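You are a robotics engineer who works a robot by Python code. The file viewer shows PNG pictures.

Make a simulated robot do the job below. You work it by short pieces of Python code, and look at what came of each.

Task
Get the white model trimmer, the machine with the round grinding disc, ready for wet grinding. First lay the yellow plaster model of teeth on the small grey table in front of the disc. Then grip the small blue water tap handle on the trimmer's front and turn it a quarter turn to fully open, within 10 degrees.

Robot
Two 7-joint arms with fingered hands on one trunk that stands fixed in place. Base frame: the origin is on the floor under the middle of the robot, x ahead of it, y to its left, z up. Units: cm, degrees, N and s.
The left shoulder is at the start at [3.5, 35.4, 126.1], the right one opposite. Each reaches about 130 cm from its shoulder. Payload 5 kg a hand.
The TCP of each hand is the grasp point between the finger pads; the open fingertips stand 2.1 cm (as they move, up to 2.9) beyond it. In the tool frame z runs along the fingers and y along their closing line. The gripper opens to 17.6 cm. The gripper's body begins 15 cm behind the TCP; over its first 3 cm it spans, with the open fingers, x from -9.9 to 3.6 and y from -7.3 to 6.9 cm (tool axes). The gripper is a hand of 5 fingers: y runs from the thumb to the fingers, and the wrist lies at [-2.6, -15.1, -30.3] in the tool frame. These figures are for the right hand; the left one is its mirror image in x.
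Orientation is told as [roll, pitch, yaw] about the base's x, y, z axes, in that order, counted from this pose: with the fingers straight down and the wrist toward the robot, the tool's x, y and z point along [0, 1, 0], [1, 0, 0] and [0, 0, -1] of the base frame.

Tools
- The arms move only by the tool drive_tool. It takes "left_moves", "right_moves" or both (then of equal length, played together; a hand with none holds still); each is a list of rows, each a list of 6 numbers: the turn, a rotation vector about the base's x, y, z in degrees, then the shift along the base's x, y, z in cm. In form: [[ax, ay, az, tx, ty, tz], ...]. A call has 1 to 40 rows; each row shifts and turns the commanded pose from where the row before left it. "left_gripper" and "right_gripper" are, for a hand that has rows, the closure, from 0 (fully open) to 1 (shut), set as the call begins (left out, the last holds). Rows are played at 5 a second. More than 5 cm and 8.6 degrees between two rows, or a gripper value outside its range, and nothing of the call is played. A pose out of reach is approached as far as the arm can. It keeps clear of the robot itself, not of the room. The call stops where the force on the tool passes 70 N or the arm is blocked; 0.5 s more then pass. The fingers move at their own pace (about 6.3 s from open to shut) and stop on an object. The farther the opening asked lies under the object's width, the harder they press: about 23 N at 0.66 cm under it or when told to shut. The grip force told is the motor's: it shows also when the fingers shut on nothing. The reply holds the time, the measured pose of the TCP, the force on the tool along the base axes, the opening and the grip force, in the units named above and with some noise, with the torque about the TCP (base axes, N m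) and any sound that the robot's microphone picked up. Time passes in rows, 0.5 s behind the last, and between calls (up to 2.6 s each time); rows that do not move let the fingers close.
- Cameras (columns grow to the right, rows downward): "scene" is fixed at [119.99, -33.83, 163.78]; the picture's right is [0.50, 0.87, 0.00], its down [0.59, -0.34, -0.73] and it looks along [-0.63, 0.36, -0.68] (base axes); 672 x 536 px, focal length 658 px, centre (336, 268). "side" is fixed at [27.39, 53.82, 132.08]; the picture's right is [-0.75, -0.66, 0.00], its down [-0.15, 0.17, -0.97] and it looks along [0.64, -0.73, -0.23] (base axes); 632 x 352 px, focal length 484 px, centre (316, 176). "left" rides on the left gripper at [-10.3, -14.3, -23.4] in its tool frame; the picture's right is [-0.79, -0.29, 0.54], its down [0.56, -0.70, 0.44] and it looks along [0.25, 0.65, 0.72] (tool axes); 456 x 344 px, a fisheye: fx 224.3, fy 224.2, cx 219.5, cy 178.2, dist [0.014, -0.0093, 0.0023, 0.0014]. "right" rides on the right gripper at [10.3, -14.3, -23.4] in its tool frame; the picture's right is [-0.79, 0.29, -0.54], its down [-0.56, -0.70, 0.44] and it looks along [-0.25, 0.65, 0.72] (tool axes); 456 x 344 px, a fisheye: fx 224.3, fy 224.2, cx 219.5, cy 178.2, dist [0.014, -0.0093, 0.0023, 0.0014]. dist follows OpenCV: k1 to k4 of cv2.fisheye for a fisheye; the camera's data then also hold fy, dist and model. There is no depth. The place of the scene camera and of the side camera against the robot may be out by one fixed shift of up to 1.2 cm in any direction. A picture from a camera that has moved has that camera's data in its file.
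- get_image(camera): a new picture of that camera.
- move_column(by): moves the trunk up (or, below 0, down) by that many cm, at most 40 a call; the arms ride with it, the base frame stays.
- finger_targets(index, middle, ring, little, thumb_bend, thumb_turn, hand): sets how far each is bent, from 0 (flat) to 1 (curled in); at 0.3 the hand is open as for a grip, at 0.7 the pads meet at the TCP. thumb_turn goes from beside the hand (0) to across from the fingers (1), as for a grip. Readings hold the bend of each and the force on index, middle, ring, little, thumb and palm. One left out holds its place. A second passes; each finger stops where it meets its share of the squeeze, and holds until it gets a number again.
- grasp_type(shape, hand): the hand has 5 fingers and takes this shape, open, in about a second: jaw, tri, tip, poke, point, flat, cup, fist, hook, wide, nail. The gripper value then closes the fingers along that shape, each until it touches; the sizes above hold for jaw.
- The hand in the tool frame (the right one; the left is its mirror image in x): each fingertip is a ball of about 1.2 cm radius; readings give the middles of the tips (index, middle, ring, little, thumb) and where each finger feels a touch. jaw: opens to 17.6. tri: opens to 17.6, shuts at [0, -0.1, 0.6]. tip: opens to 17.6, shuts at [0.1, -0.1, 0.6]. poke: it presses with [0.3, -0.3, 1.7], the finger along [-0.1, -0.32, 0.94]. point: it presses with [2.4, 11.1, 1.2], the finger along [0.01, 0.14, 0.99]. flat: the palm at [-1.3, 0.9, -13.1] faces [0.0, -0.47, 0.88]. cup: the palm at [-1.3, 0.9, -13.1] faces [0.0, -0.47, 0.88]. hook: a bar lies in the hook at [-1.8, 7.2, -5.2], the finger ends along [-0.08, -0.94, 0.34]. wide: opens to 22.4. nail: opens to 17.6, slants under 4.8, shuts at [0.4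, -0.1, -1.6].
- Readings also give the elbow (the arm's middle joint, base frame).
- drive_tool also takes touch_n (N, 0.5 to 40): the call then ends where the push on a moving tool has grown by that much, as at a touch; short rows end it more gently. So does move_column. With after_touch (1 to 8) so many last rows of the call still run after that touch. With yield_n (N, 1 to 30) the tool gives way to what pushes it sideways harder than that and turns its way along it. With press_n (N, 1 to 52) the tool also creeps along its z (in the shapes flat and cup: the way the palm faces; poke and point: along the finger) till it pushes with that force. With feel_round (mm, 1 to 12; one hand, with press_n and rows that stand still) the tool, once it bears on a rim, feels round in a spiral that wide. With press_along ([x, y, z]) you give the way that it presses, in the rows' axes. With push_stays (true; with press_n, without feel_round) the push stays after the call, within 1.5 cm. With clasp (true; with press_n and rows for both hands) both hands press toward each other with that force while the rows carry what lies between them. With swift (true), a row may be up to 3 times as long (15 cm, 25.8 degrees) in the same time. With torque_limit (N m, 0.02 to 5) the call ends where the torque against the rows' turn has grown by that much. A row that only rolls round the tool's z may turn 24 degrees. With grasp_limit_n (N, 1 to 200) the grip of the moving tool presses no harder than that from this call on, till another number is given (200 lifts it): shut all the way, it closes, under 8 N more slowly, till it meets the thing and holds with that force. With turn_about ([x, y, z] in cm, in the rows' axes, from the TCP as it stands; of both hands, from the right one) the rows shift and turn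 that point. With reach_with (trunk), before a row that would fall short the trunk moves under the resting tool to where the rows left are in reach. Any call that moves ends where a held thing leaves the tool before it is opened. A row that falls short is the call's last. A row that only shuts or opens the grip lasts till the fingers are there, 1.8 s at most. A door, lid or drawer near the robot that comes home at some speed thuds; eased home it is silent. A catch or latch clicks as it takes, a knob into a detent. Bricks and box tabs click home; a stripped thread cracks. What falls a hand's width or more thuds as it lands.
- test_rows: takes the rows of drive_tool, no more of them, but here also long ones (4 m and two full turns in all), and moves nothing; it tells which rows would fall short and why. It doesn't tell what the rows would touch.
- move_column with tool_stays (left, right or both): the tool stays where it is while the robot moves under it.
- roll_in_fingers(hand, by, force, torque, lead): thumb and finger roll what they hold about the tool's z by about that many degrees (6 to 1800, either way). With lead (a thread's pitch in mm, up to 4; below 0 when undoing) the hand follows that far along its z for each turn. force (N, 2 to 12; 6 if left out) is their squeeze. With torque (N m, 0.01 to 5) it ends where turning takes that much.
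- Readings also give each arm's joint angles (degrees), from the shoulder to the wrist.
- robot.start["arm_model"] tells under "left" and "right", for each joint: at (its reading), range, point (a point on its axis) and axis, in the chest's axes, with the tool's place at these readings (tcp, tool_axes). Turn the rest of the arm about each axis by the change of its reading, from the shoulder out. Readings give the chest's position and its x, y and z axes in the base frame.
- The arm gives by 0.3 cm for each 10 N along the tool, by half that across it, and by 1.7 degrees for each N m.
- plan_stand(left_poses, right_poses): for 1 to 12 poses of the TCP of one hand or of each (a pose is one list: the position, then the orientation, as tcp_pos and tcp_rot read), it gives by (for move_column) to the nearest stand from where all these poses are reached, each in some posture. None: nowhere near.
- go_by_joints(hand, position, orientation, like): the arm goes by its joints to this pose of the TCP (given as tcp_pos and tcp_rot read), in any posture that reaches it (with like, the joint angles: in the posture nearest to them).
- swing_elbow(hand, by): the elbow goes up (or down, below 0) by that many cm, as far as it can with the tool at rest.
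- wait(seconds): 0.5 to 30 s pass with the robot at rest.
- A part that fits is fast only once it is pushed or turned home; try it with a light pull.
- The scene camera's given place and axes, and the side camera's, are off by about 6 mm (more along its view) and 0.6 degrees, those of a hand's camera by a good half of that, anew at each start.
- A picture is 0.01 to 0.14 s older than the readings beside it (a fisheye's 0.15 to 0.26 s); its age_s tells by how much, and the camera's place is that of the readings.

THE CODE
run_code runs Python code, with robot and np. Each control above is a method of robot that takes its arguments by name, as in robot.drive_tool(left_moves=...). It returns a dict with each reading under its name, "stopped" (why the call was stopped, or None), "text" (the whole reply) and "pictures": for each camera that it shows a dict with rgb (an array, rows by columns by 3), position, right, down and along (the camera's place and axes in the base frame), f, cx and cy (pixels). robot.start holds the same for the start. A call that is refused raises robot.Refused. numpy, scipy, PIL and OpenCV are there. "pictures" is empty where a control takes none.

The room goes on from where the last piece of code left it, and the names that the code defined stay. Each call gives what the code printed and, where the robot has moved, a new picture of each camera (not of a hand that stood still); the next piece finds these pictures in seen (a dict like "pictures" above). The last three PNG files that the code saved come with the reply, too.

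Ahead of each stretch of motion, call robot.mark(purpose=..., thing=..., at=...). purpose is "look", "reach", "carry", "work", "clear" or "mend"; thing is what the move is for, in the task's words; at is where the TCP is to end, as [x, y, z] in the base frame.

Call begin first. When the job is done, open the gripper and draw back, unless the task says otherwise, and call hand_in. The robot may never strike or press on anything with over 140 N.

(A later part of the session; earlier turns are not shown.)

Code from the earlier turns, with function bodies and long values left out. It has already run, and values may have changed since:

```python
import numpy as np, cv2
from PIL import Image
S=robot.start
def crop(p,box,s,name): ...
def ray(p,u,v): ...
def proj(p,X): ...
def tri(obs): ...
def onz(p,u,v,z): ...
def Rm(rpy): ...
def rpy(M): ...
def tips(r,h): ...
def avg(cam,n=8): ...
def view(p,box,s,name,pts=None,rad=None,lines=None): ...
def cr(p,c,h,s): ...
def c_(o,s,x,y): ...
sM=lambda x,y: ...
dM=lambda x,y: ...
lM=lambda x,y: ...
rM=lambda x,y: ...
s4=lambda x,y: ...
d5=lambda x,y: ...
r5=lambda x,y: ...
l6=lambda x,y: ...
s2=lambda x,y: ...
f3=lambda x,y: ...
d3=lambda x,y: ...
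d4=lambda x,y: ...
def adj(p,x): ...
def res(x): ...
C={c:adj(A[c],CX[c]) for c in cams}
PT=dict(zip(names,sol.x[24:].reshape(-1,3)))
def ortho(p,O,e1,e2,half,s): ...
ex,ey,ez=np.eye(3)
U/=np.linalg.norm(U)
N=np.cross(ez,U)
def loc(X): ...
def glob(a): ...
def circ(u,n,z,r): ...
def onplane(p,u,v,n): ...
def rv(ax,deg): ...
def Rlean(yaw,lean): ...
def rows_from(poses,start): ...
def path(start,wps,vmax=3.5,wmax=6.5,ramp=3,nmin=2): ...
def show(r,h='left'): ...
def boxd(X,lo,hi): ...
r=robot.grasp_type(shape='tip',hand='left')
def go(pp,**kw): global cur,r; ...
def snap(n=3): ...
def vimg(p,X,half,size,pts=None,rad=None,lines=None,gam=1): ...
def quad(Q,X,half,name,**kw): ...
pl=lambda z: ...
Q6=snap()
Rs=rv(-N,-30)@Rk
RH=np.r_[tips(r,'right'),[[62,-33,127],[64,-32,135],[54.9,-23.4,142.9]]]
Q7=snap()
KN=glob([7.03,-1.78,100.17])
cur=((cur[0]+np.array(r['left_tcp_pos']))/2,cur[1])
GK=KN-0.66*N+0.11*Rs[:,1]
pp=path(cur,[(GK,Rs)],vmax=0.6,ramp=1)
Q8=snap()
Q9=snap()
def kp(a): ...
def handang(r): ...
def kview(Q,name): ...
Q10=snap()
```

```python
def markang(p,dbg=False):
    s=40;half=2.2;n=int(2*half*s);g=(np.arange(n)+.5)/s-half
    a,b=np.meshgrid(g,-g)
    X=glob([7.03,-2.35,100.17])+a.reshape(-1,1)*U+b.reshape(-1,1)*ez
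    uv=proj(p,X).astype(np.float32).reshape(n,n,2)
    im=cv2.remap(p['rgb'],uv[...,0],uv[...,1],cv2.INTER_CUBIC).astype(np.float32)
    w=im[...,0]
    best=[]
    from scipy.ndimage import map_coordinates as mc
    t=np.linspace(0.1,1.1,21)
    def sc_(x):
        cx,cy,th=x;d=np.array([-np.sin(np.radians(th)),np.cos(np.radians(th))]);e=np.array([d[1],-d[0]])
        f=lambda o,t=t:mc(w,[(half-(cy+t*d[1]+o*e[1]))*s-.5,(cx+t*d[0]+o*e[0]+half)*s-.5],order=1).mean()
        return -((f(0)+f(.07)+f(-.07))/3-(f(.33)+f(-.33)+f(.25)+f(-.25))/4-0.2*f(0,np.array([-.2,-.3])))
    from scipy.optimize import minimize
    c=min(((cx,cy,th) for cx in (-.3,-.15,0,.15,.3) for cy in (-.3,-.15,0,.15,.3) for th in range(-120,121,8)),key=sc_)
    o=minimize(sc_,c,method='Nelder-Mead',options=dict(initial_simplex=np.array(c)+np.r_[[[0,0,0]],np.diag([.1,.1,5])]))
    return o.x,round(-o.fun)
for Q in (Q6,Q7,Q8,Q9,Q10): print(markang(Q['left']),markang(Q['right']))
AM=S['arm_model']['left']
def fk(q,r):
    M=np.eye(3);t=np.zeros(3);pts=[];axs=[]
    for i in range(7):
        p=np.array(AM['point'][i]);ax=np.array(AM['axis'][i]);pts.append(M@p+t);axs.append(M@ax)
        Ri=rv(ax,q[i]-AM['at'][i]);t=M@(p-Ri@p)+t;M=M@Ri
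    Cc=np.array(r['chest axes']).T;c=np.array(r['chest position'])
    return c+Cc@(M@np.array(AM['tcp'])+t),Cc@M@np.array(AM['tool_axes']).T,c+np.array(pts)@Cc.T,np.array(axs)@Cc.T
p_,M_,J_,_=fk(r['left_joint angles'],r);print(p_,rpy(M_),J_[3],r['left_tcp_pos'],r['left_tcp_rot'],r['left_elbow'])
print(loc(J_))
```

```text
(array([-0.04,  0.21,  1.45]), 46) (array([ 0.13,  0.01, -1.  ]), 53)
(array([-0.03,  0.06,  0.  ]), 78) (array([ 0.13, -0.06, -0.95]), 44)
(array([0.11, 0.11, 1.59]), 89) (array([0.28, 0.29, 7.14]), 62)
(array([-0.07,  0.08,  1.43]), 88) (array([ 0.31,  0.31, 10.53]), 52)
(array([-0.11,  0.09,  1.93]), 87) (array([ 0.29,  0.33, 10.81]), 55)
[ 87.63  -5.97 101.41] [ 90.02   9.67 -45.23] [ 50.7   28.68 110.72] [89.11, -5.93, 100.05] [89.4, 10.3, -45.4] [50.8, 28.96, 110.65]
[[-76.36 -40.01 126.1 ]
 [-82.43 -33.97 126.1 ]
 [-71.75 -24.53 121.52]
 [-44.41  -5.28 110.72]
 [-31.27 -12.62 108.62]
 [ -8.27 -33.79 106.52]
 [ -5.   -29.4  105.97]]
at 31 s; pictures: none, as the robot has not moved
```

```python
print(robot.test_rows(left_moves=rows_from([kp(a) for a in (0,-20,-40,-50,-55,-60,-65,-70,-75,-80)],cur))['text'])
go([kp(a) for a in (18,14,9,4,0,-4,-8,-12)],torque_limit=0.32)
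Q11=snap();kview(Q11,'a.png');print(handang(r),'torque',-np.array(r['left_torque'])@N,markang(Q11['left']))
```

```text
left hand would fall short: row 7, 8, 9, 10 (row 7: joint 2 at its end (1 is at the shoulder); short by 0.1 cm and 7.0 degrees; no clear posture reaches the last pose from here; it does with the tool turned by [9.0, -9.0, -27.0] degrees about the base axes; with reach_with the robot looks for a place from which the rows are in reach)
left fingertips at the last pose, as now bent (base frame): [[88.7, -4.6, 98.0], [82.7, -14.1, 100.0], [83.9, -16.9, 99.4], [84.8, -19.0, 98.8], [90.1, -6.4, 102.5]]
stopped None t 33.2
time_s: 33.2
left_tcp_pos: [88.98, -6.06, 100.33]
left_tcp_rot: [90.1, 41.9, -45.2]
left_ft_force: [0.0, -3.4, 1.1]
left_torque: [-0.08, 0.05, -0.13]
left_finger_gap: 2.55
left_grip_force: 15.8
left_shape: tip
left_bend: [0.65, 1.0, 1.0, 1.0, 0.64, 1.0]
left_finger forces: [15.4, 0.0, 0.1, 0.0, 12.8, 0.0]
left_fingertips: [[-0.11, 2.31, 0.66], [1.5, -0.4, -10.26], [4.42, -0.86, -11.46], [6.42, -0.96, -12.31], [0.04, -2.71, 0.54]]
left_touch: [[-0.22, 1.5, 0.98], -, -, -, [-0.05, -1.69, 0.89]]
left_joint angles: [80.4, -8.0, -90.2, 76.1, 10.4, -98.4, -30.2]
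left_elbow: [51.23, 24.69, 115.08]
left joints allow a turn about the tool's z of: [40.0, -120.0]
trunk travel left (down, up): [-42.0, 38.1]
chest position: [3.45, -0.12, 126.22]
chest axes: [[0.9972, 0.0, -0.0745], [0.0, 1.0, 0.0003], [0.0745, -0.0003, 0.9972]]
tips base
 [[ 90.61  -6.76  98.71]
 [ 82.19 -13.78 101.7 ]
 [ 82.46 -15.77 104.18]
 [ 82.74 -17.27 105.73]
 [ 87.96  -4.27 102.17]]
aim [ 89.06  -5.84 100.1 ] [ 90.    42.   -45.14]
-11.900016331376442 torque 0.021435573589791097 (array([ -0.04,   0.19, -23.58]), 94)
at 33 s; pictures: scene, left, side, a.png
```

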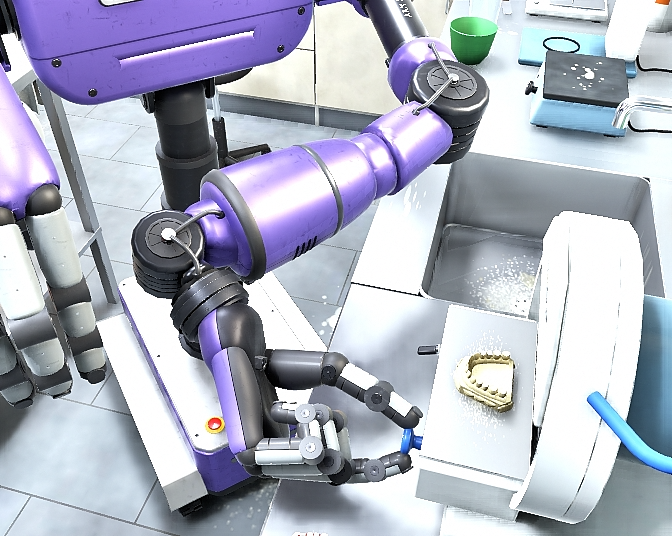

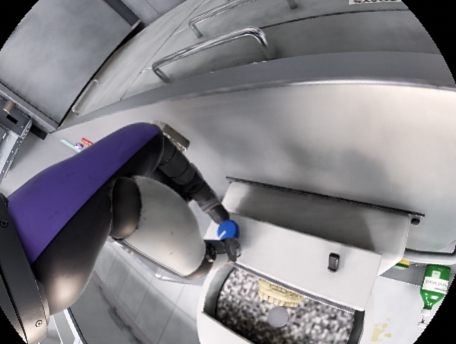

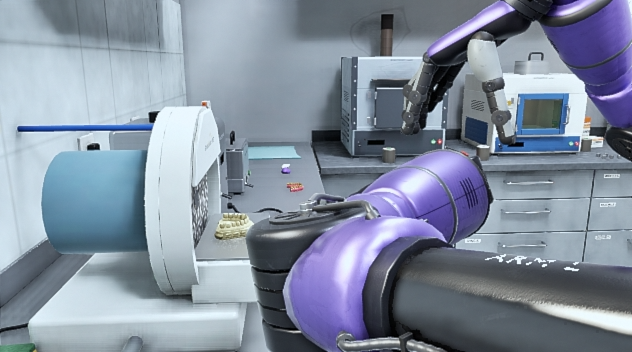

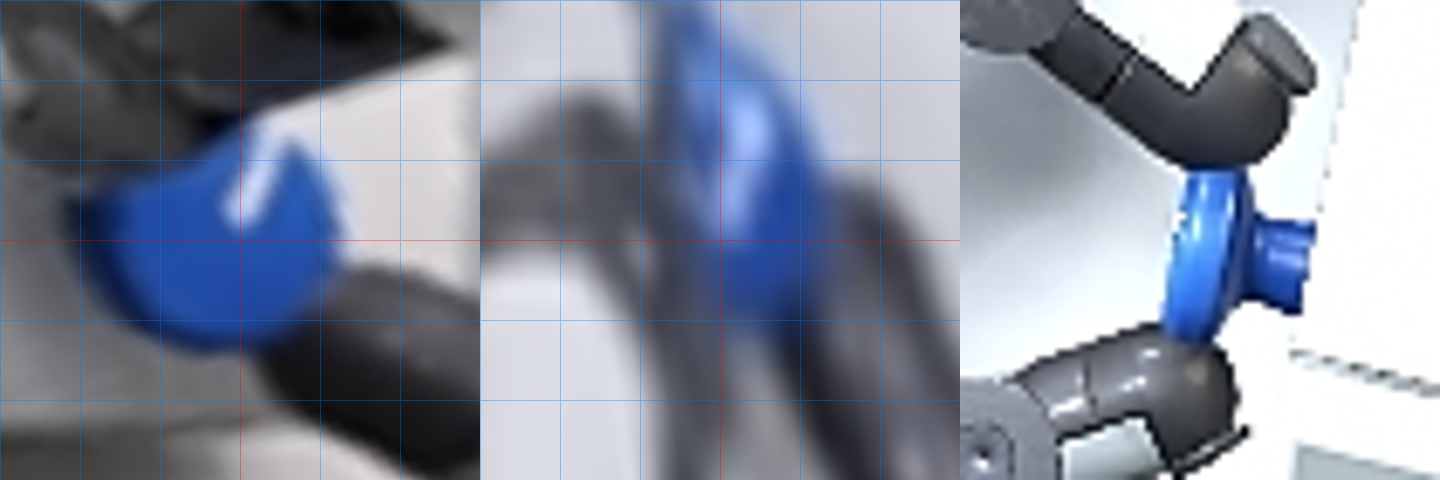

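```python
r=robot.roll_in_fingers(hand='left',by=12,force=9);show(r)
Q12=snap();kview(Q12,'a.png');print(handang(r),markang(Q12['left']))
```

```text
stopped None t 36.2
time_s: 36.2
left_tcp_pos: [88.97, -5.87, 100.07]
left_tcp_rot: [90.0, 41.9, -45.2]
left_ft_force: [1.2, 0.0, -0.2]
left_torque: [0.03, -0.01, 0.02]
left_finger_gap: 3.66
left_grip_force: 0.1
left_shape: tip
left_bend: [0.63, 0.96, 0.97, 0.98, 0.62, 1.0]
left_finger forces: [0.0, 0.0, 0.1, 0.1, 0.1, 0.1]
left_fingertips: [[-0.33, 2.72, 0.69], [1.5, -0.44, -9.04], [4.43, -0.98, -10.24], [6.33, -1.26, -11.39], [0.27, -3.05, 0.58]]
left_joint angles: [80.4, -7.8, -90.2, 76.4, 10.4, -98.5, -30.1]
left_elbow: [51.27, 25.1, 115.28]
trunk travel left (down, up): [-42.0, 38.1]
chest position: [3.45, -0.1, 126.22]
chest axes: [[0.9972, 0.0, -0.0745], [0.0, 1.0, 0.0001], [0.0745, -0.0001, 0.9972]]
fingers rolled: 10.0
strokes: 1
tips base
 [[ 90.73  -6.66  98.01]
 [ 83.03 -12.72 101.48]
 [ 83.27 -14.67 104.02]
 [ 83.21 -16.23 105.62]
 [ 87.91  -3.98 102.31]]
-11.900016331376449 (array([  0.12,   0.16, -35.92]), 103)
at 36 s; pictures: scene, left, side, a.png
```

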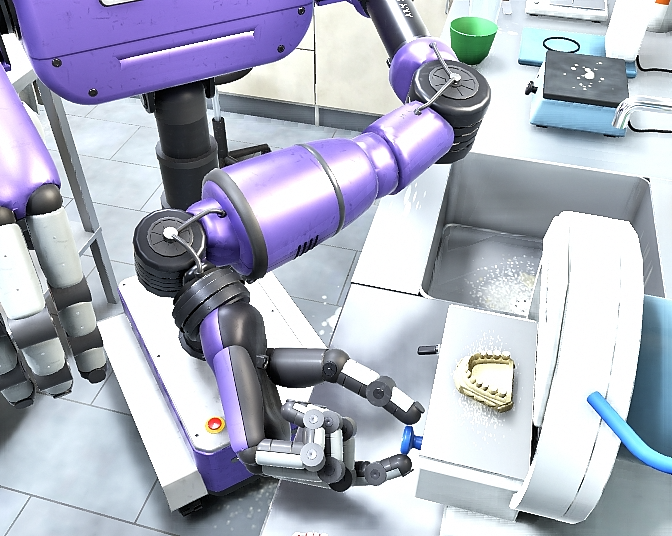

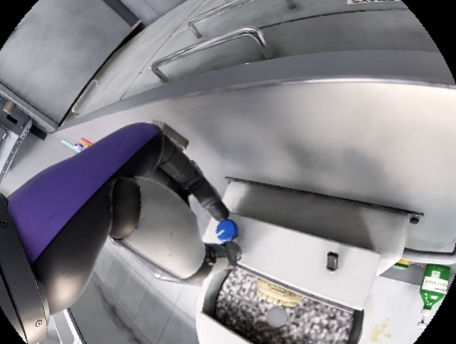

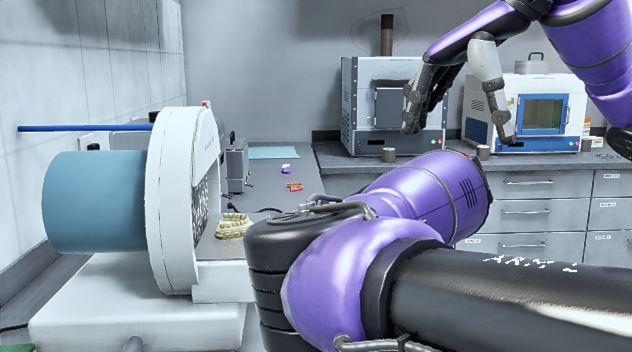

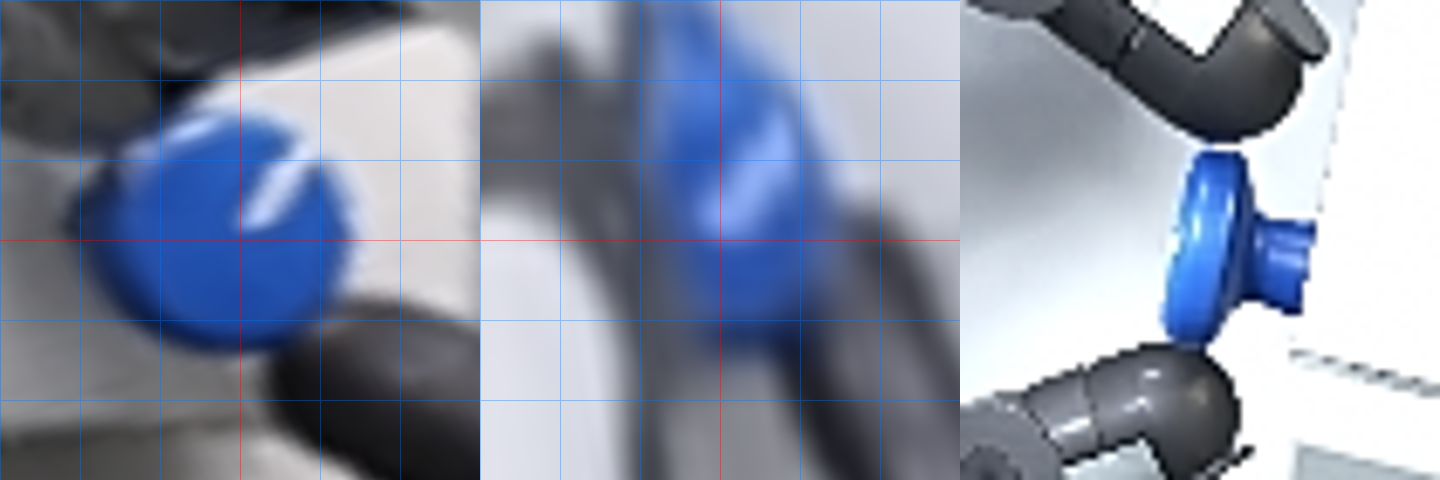

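```python
r=robot.roll_in_fingers(hand='left',by=56,force=9);show(r)
Q13=snap();kview(Q13,'a.png');print(handang(r),markang(Q13['left']),markang(Q13['right']))
```

```text
stopped it turns too hard, or the strokes slip, at about 0.20 N m t 45.2
time_s: 45.2
left_tcp_pos: [88.97, -5.86, 100.06]
left_tcp_rot: [90.0, 41.9, -45.2]
left_ft_force: [0.4, 0.0, -0.6]
left_mean force: [0.5, 0.24, 0.17]
left_torque: [-0.02, 0.02, -0.02]
left_finger_gap: 3.76
left_grip_force: 0.1
left_shape: tip
left_bend: [0.62, 0.95, 0.97, 0.99, 0.62, 1.0]
left_finger forces: [0.0, 0.0, 0.1, 0.0, 0.0, 0.1]
left_fingertips: [[-0.2, 3.02, 0.66], [1.44, -0.44, -9.02], [4.28, -1.09, -10.27], [6.38, -1.16, -11.35], [0.18, -3.16, 0.5]]
left_joint angles: [80.4, -7.8, -90.2, 76.4, 10.4, -98.5, -30.1]
left_elbow: [51.27, 25.1, 115.28]
trunk travel left (down, up): [-42.0, 38.1]
chest position: [3.45, -0.09, 126.22]
chest axes: [[0.9972, 0.0, -0.0745], [0.0, 1.0, 0.0001], [0.0745, -0.0001, 0.9972]]
heard: click
fingers rolled: 51.0
strokes: 3
stopped: it turns too hard, or the strokes slip, at about 0.20 N m
tips base
 [[ 90.93  -6.9   97.89]
 [ 83.02 -12.67 101.43]
 [ 83.13 -14.55 103.97]
 [ 83.31 -16.27 105.58]
 [ 87.75  -3.92 102.3 ]]
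-11.900016331376449 (array([  0.14,   0.06, -90.  ]), 109) (array([  0.07,  -0.14, -74.89]), 18)
at 45 s; pictures: scene, side, a.png
```

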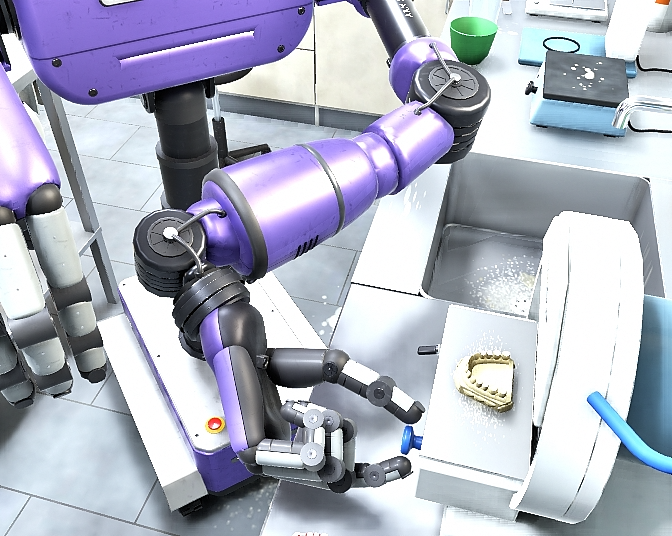

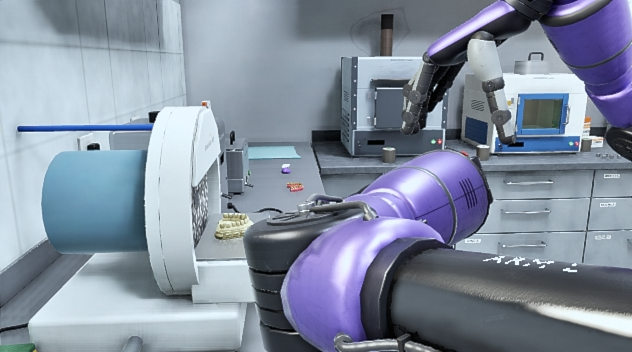

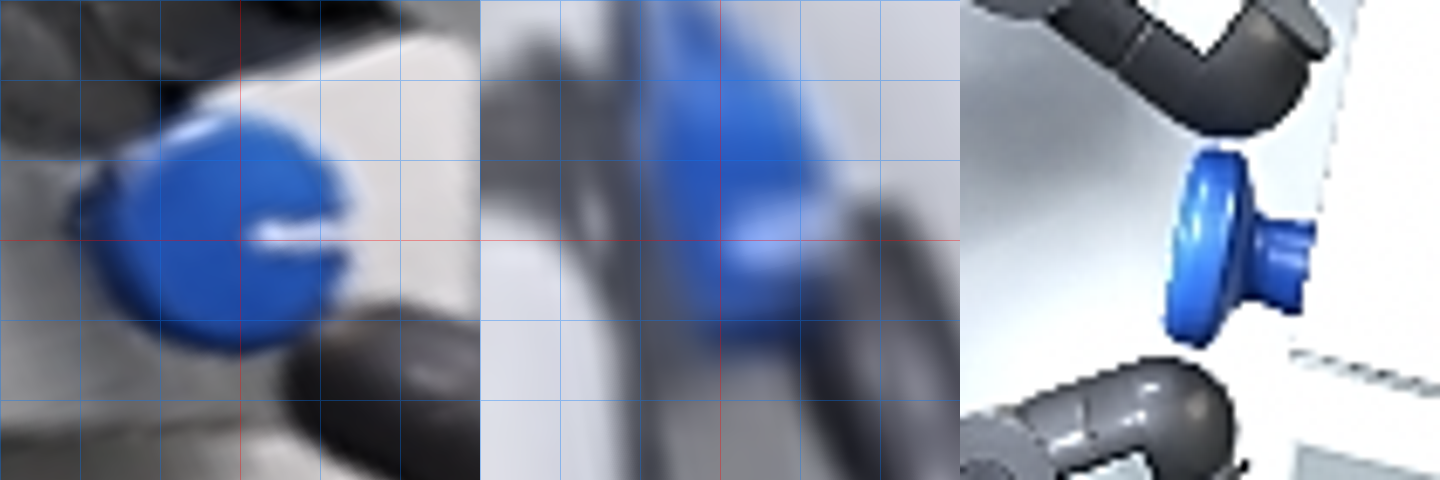

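```python
END=glob([-1,-16,107])
robot.mark(purpose='clear',thing='small blue water tap handle',at=[float(a) for a in END])
wps=[(cur[0]-3.5*N,cur[1]),(glob([4.5,-10.5,102]),kp(-2)[1]),(END,kp(12)[1])]
pp=[cur,cur]+path(cur,wps,vmax=1.8,wmax=4)
for p,M in pp:
    W=p+np.array([[2.6,-15.1,-30.3],[2.6,-18.8,-34.4],[8,-7,-21],[8,5,-12]])@M.T
    print(round(np.linalg.norm(W[:,None]-RH,axis=2).min(),1),end=' ')
t=robot.test_rows(left_moves=rows_from(pp,cur))['text'];print(t)
if t.startswith('every row'):
    go(pp,left_gripper=0.25)
    Q14=snap(5);kview(Q14,'a.png');print(markang(Q14['left']),markang(Q14['right']))
    quad(Q14,glob([0,1,102]),15,'b.png')
    Image.fromarray(np.concatenate([vimg(Q[c],PT[n],6,400) for c,n in (('scene','sw'),('right','white')) for Q in (C,Q14)],1)).save('c.png')
```

```text
13.5 13.5 13.2 12.8 12.3 12.3 12.9 13.6 13.9 13.2 12.7 12.4 12.5 12.6 12.8 12.9 every row is in reach
left fingertips at the last pose, as now bent (base frame): [[76.2, -11.2, 105.9], [67.4, -16.1, 108.6], [66.6, -17.2, 111.5], [66.3, -18.4, 113.5], [72.0, -7.3, 108.2]]
stopped None t 49.7
time_s: 49.7
left_tcp_pos: [73.71, -9.66, 107.07]
left_tcp_rot: [89.7, 17.8, -45.3]
left_ft_force: [-0.4, -0.3, 0.3]
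left_torque: [-0.07, 0.08, 0.06]
left_finger_gap: 13.11
left_grip_force: 0.1
left_shape: tip
left_bend: [0.4, 0.93, 0.95, 0.96, 0.4, 0.99]
left_finger forces: [0.0, 0.0, 0.1, 0.1, 0.0, 0.0]
left_fingertips: [[-0.02, 7.79, 0.7], [1.49, -0.65, -8.3], [4.4, -1.13, -9.7], [6.31, -1.39, -10.71], [0.0, -7.99, 0.52]]
left_joint angles: [78.7, -9.1, -91.5, 97.4, -4.4, -115.5, -12.2]
left_elbow: [50.66, 23.84, 113.7]
left joints allow a turn about the tool's z of: [60.0, -100.0]
trunk travel left (down, up): [-42.0, 38.1]
chest position: [3.45, -0.1, 126.25]
chest axes: [[0.9972, 0.0, -0.0744], [0.0, 1.0, 0.0002], [0.0744, -0.0002, 0.9972]]
tips base
 [[ 79.42 -14.43 104.67]
 [ 67.71 -15.39 108.73]
 [ 67.03 -16.67 111.65]
 [ 66.56 -17.61 113.56]
 [ 68.73  -3.89 109.51]]
aim [ 73.72  -9.66 107.  ] [ 90.    18.   -45.14]
(array([  0.16,   0.03, -93.44]), 57) (array([ -0.04,  -0.15, -78.75]), 15)
at 50 s; pictures: scene, left, side, a.png, b.png, c.png
```

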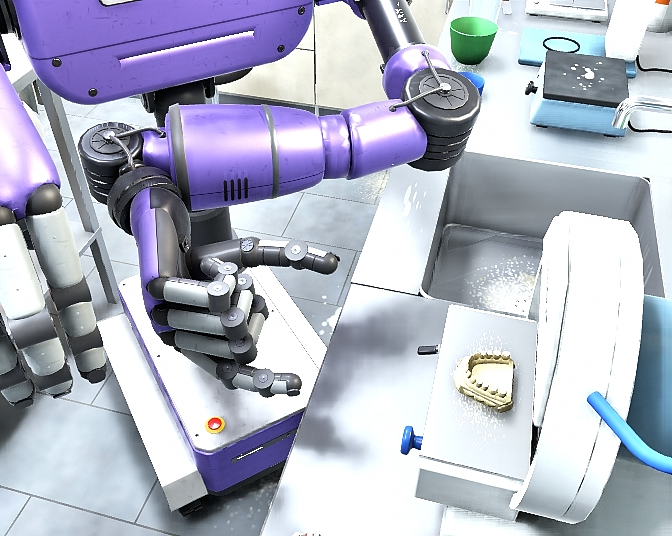

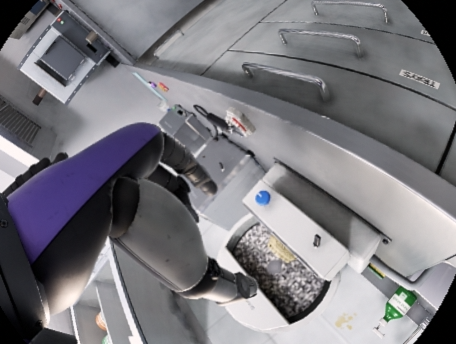

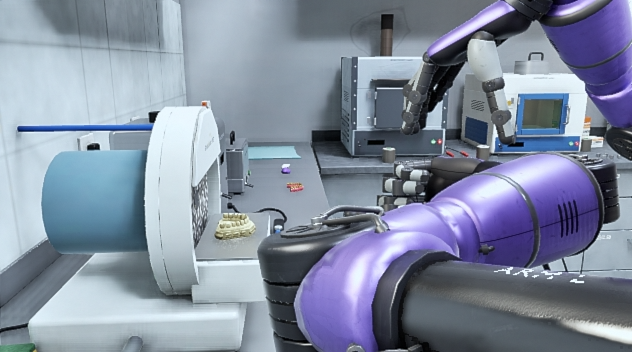

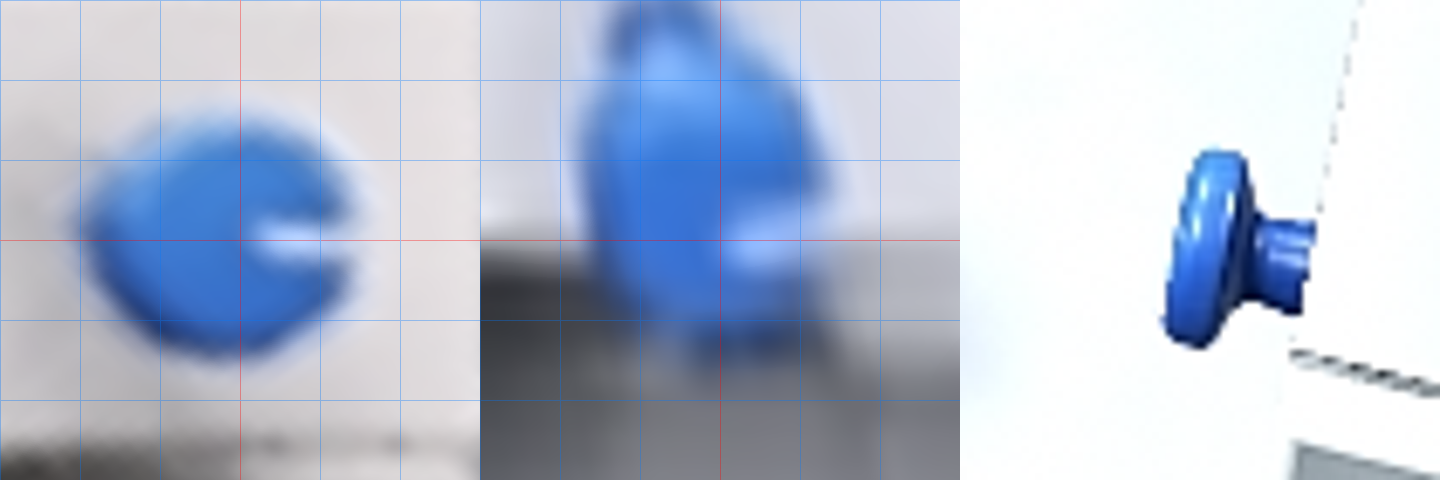

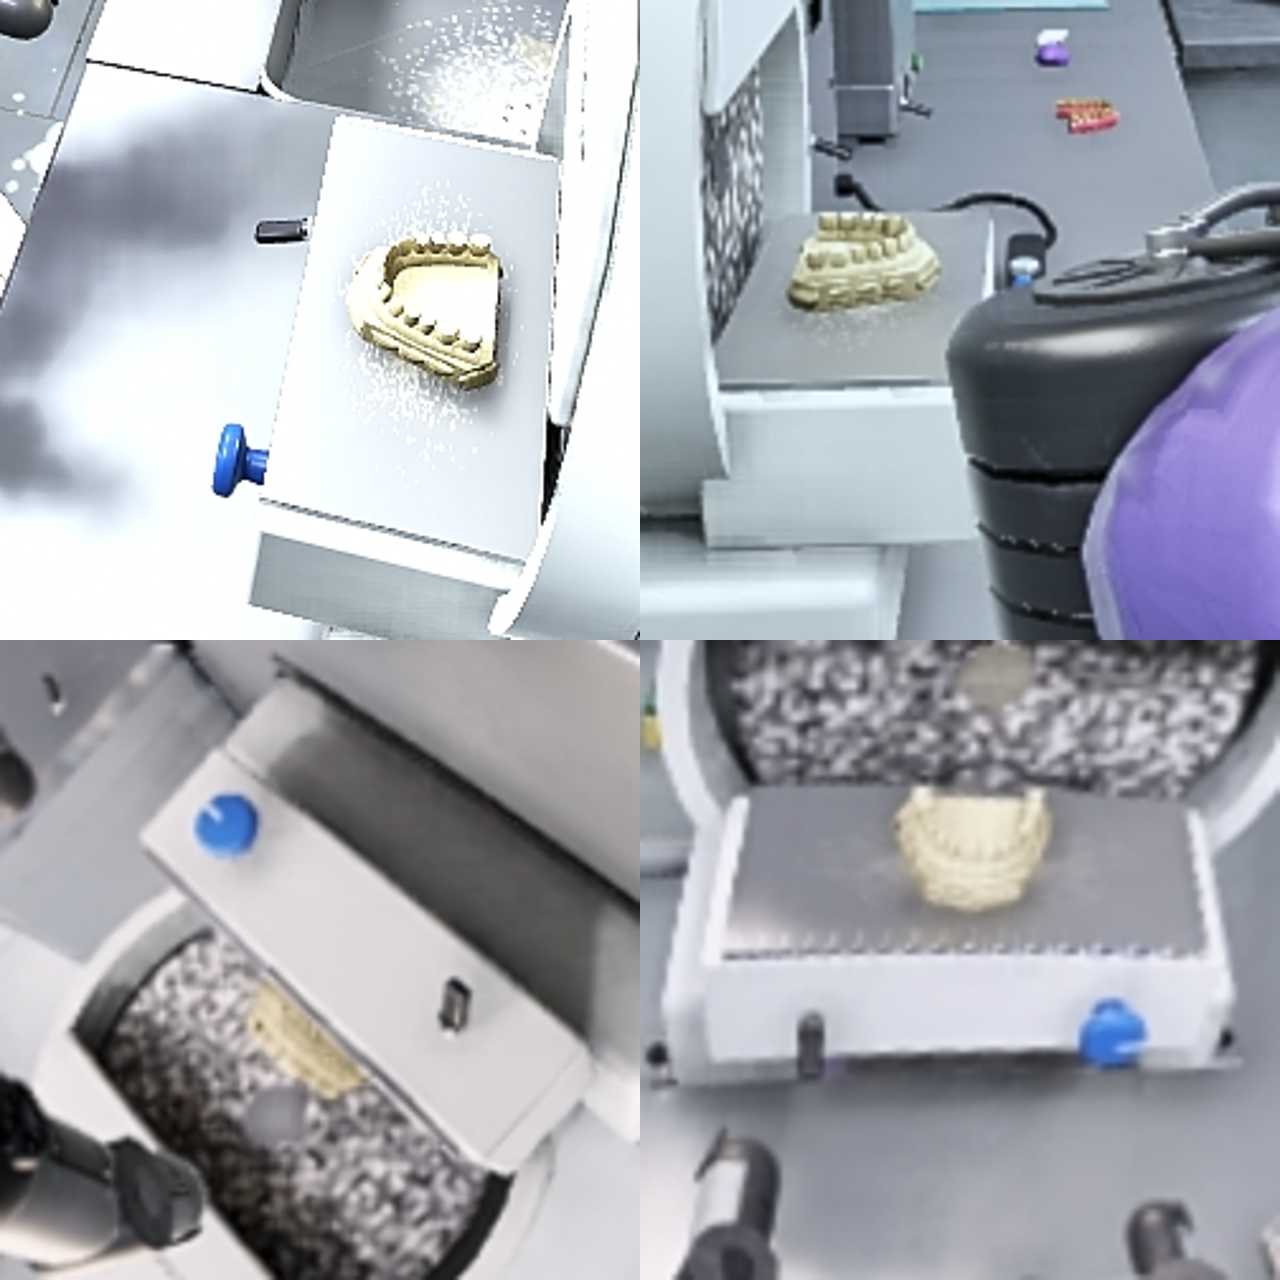

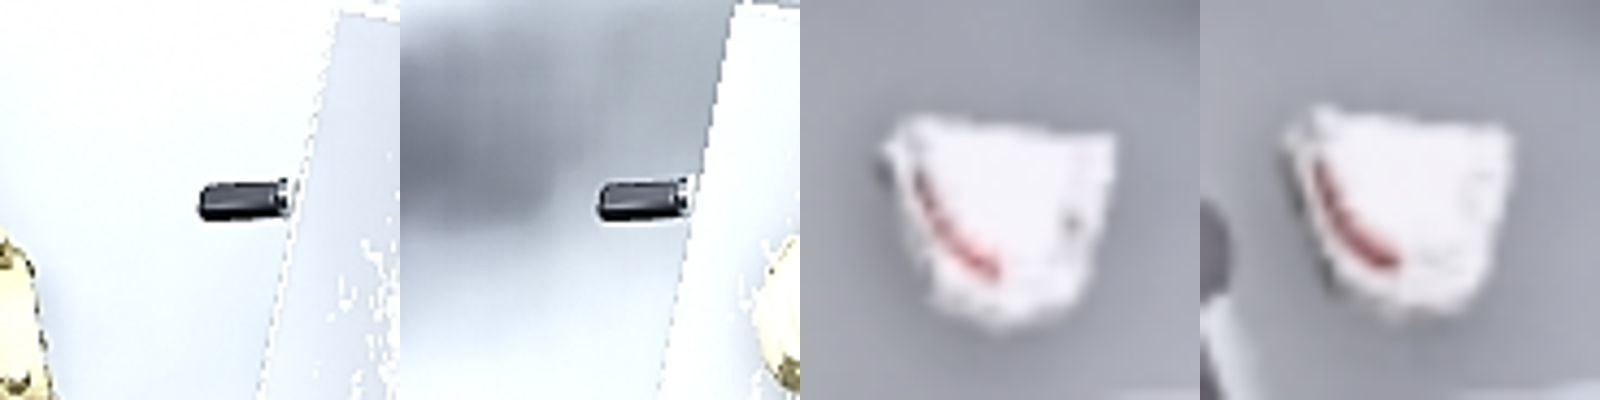

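Request:
hand_in()

```text
Handed in.
```

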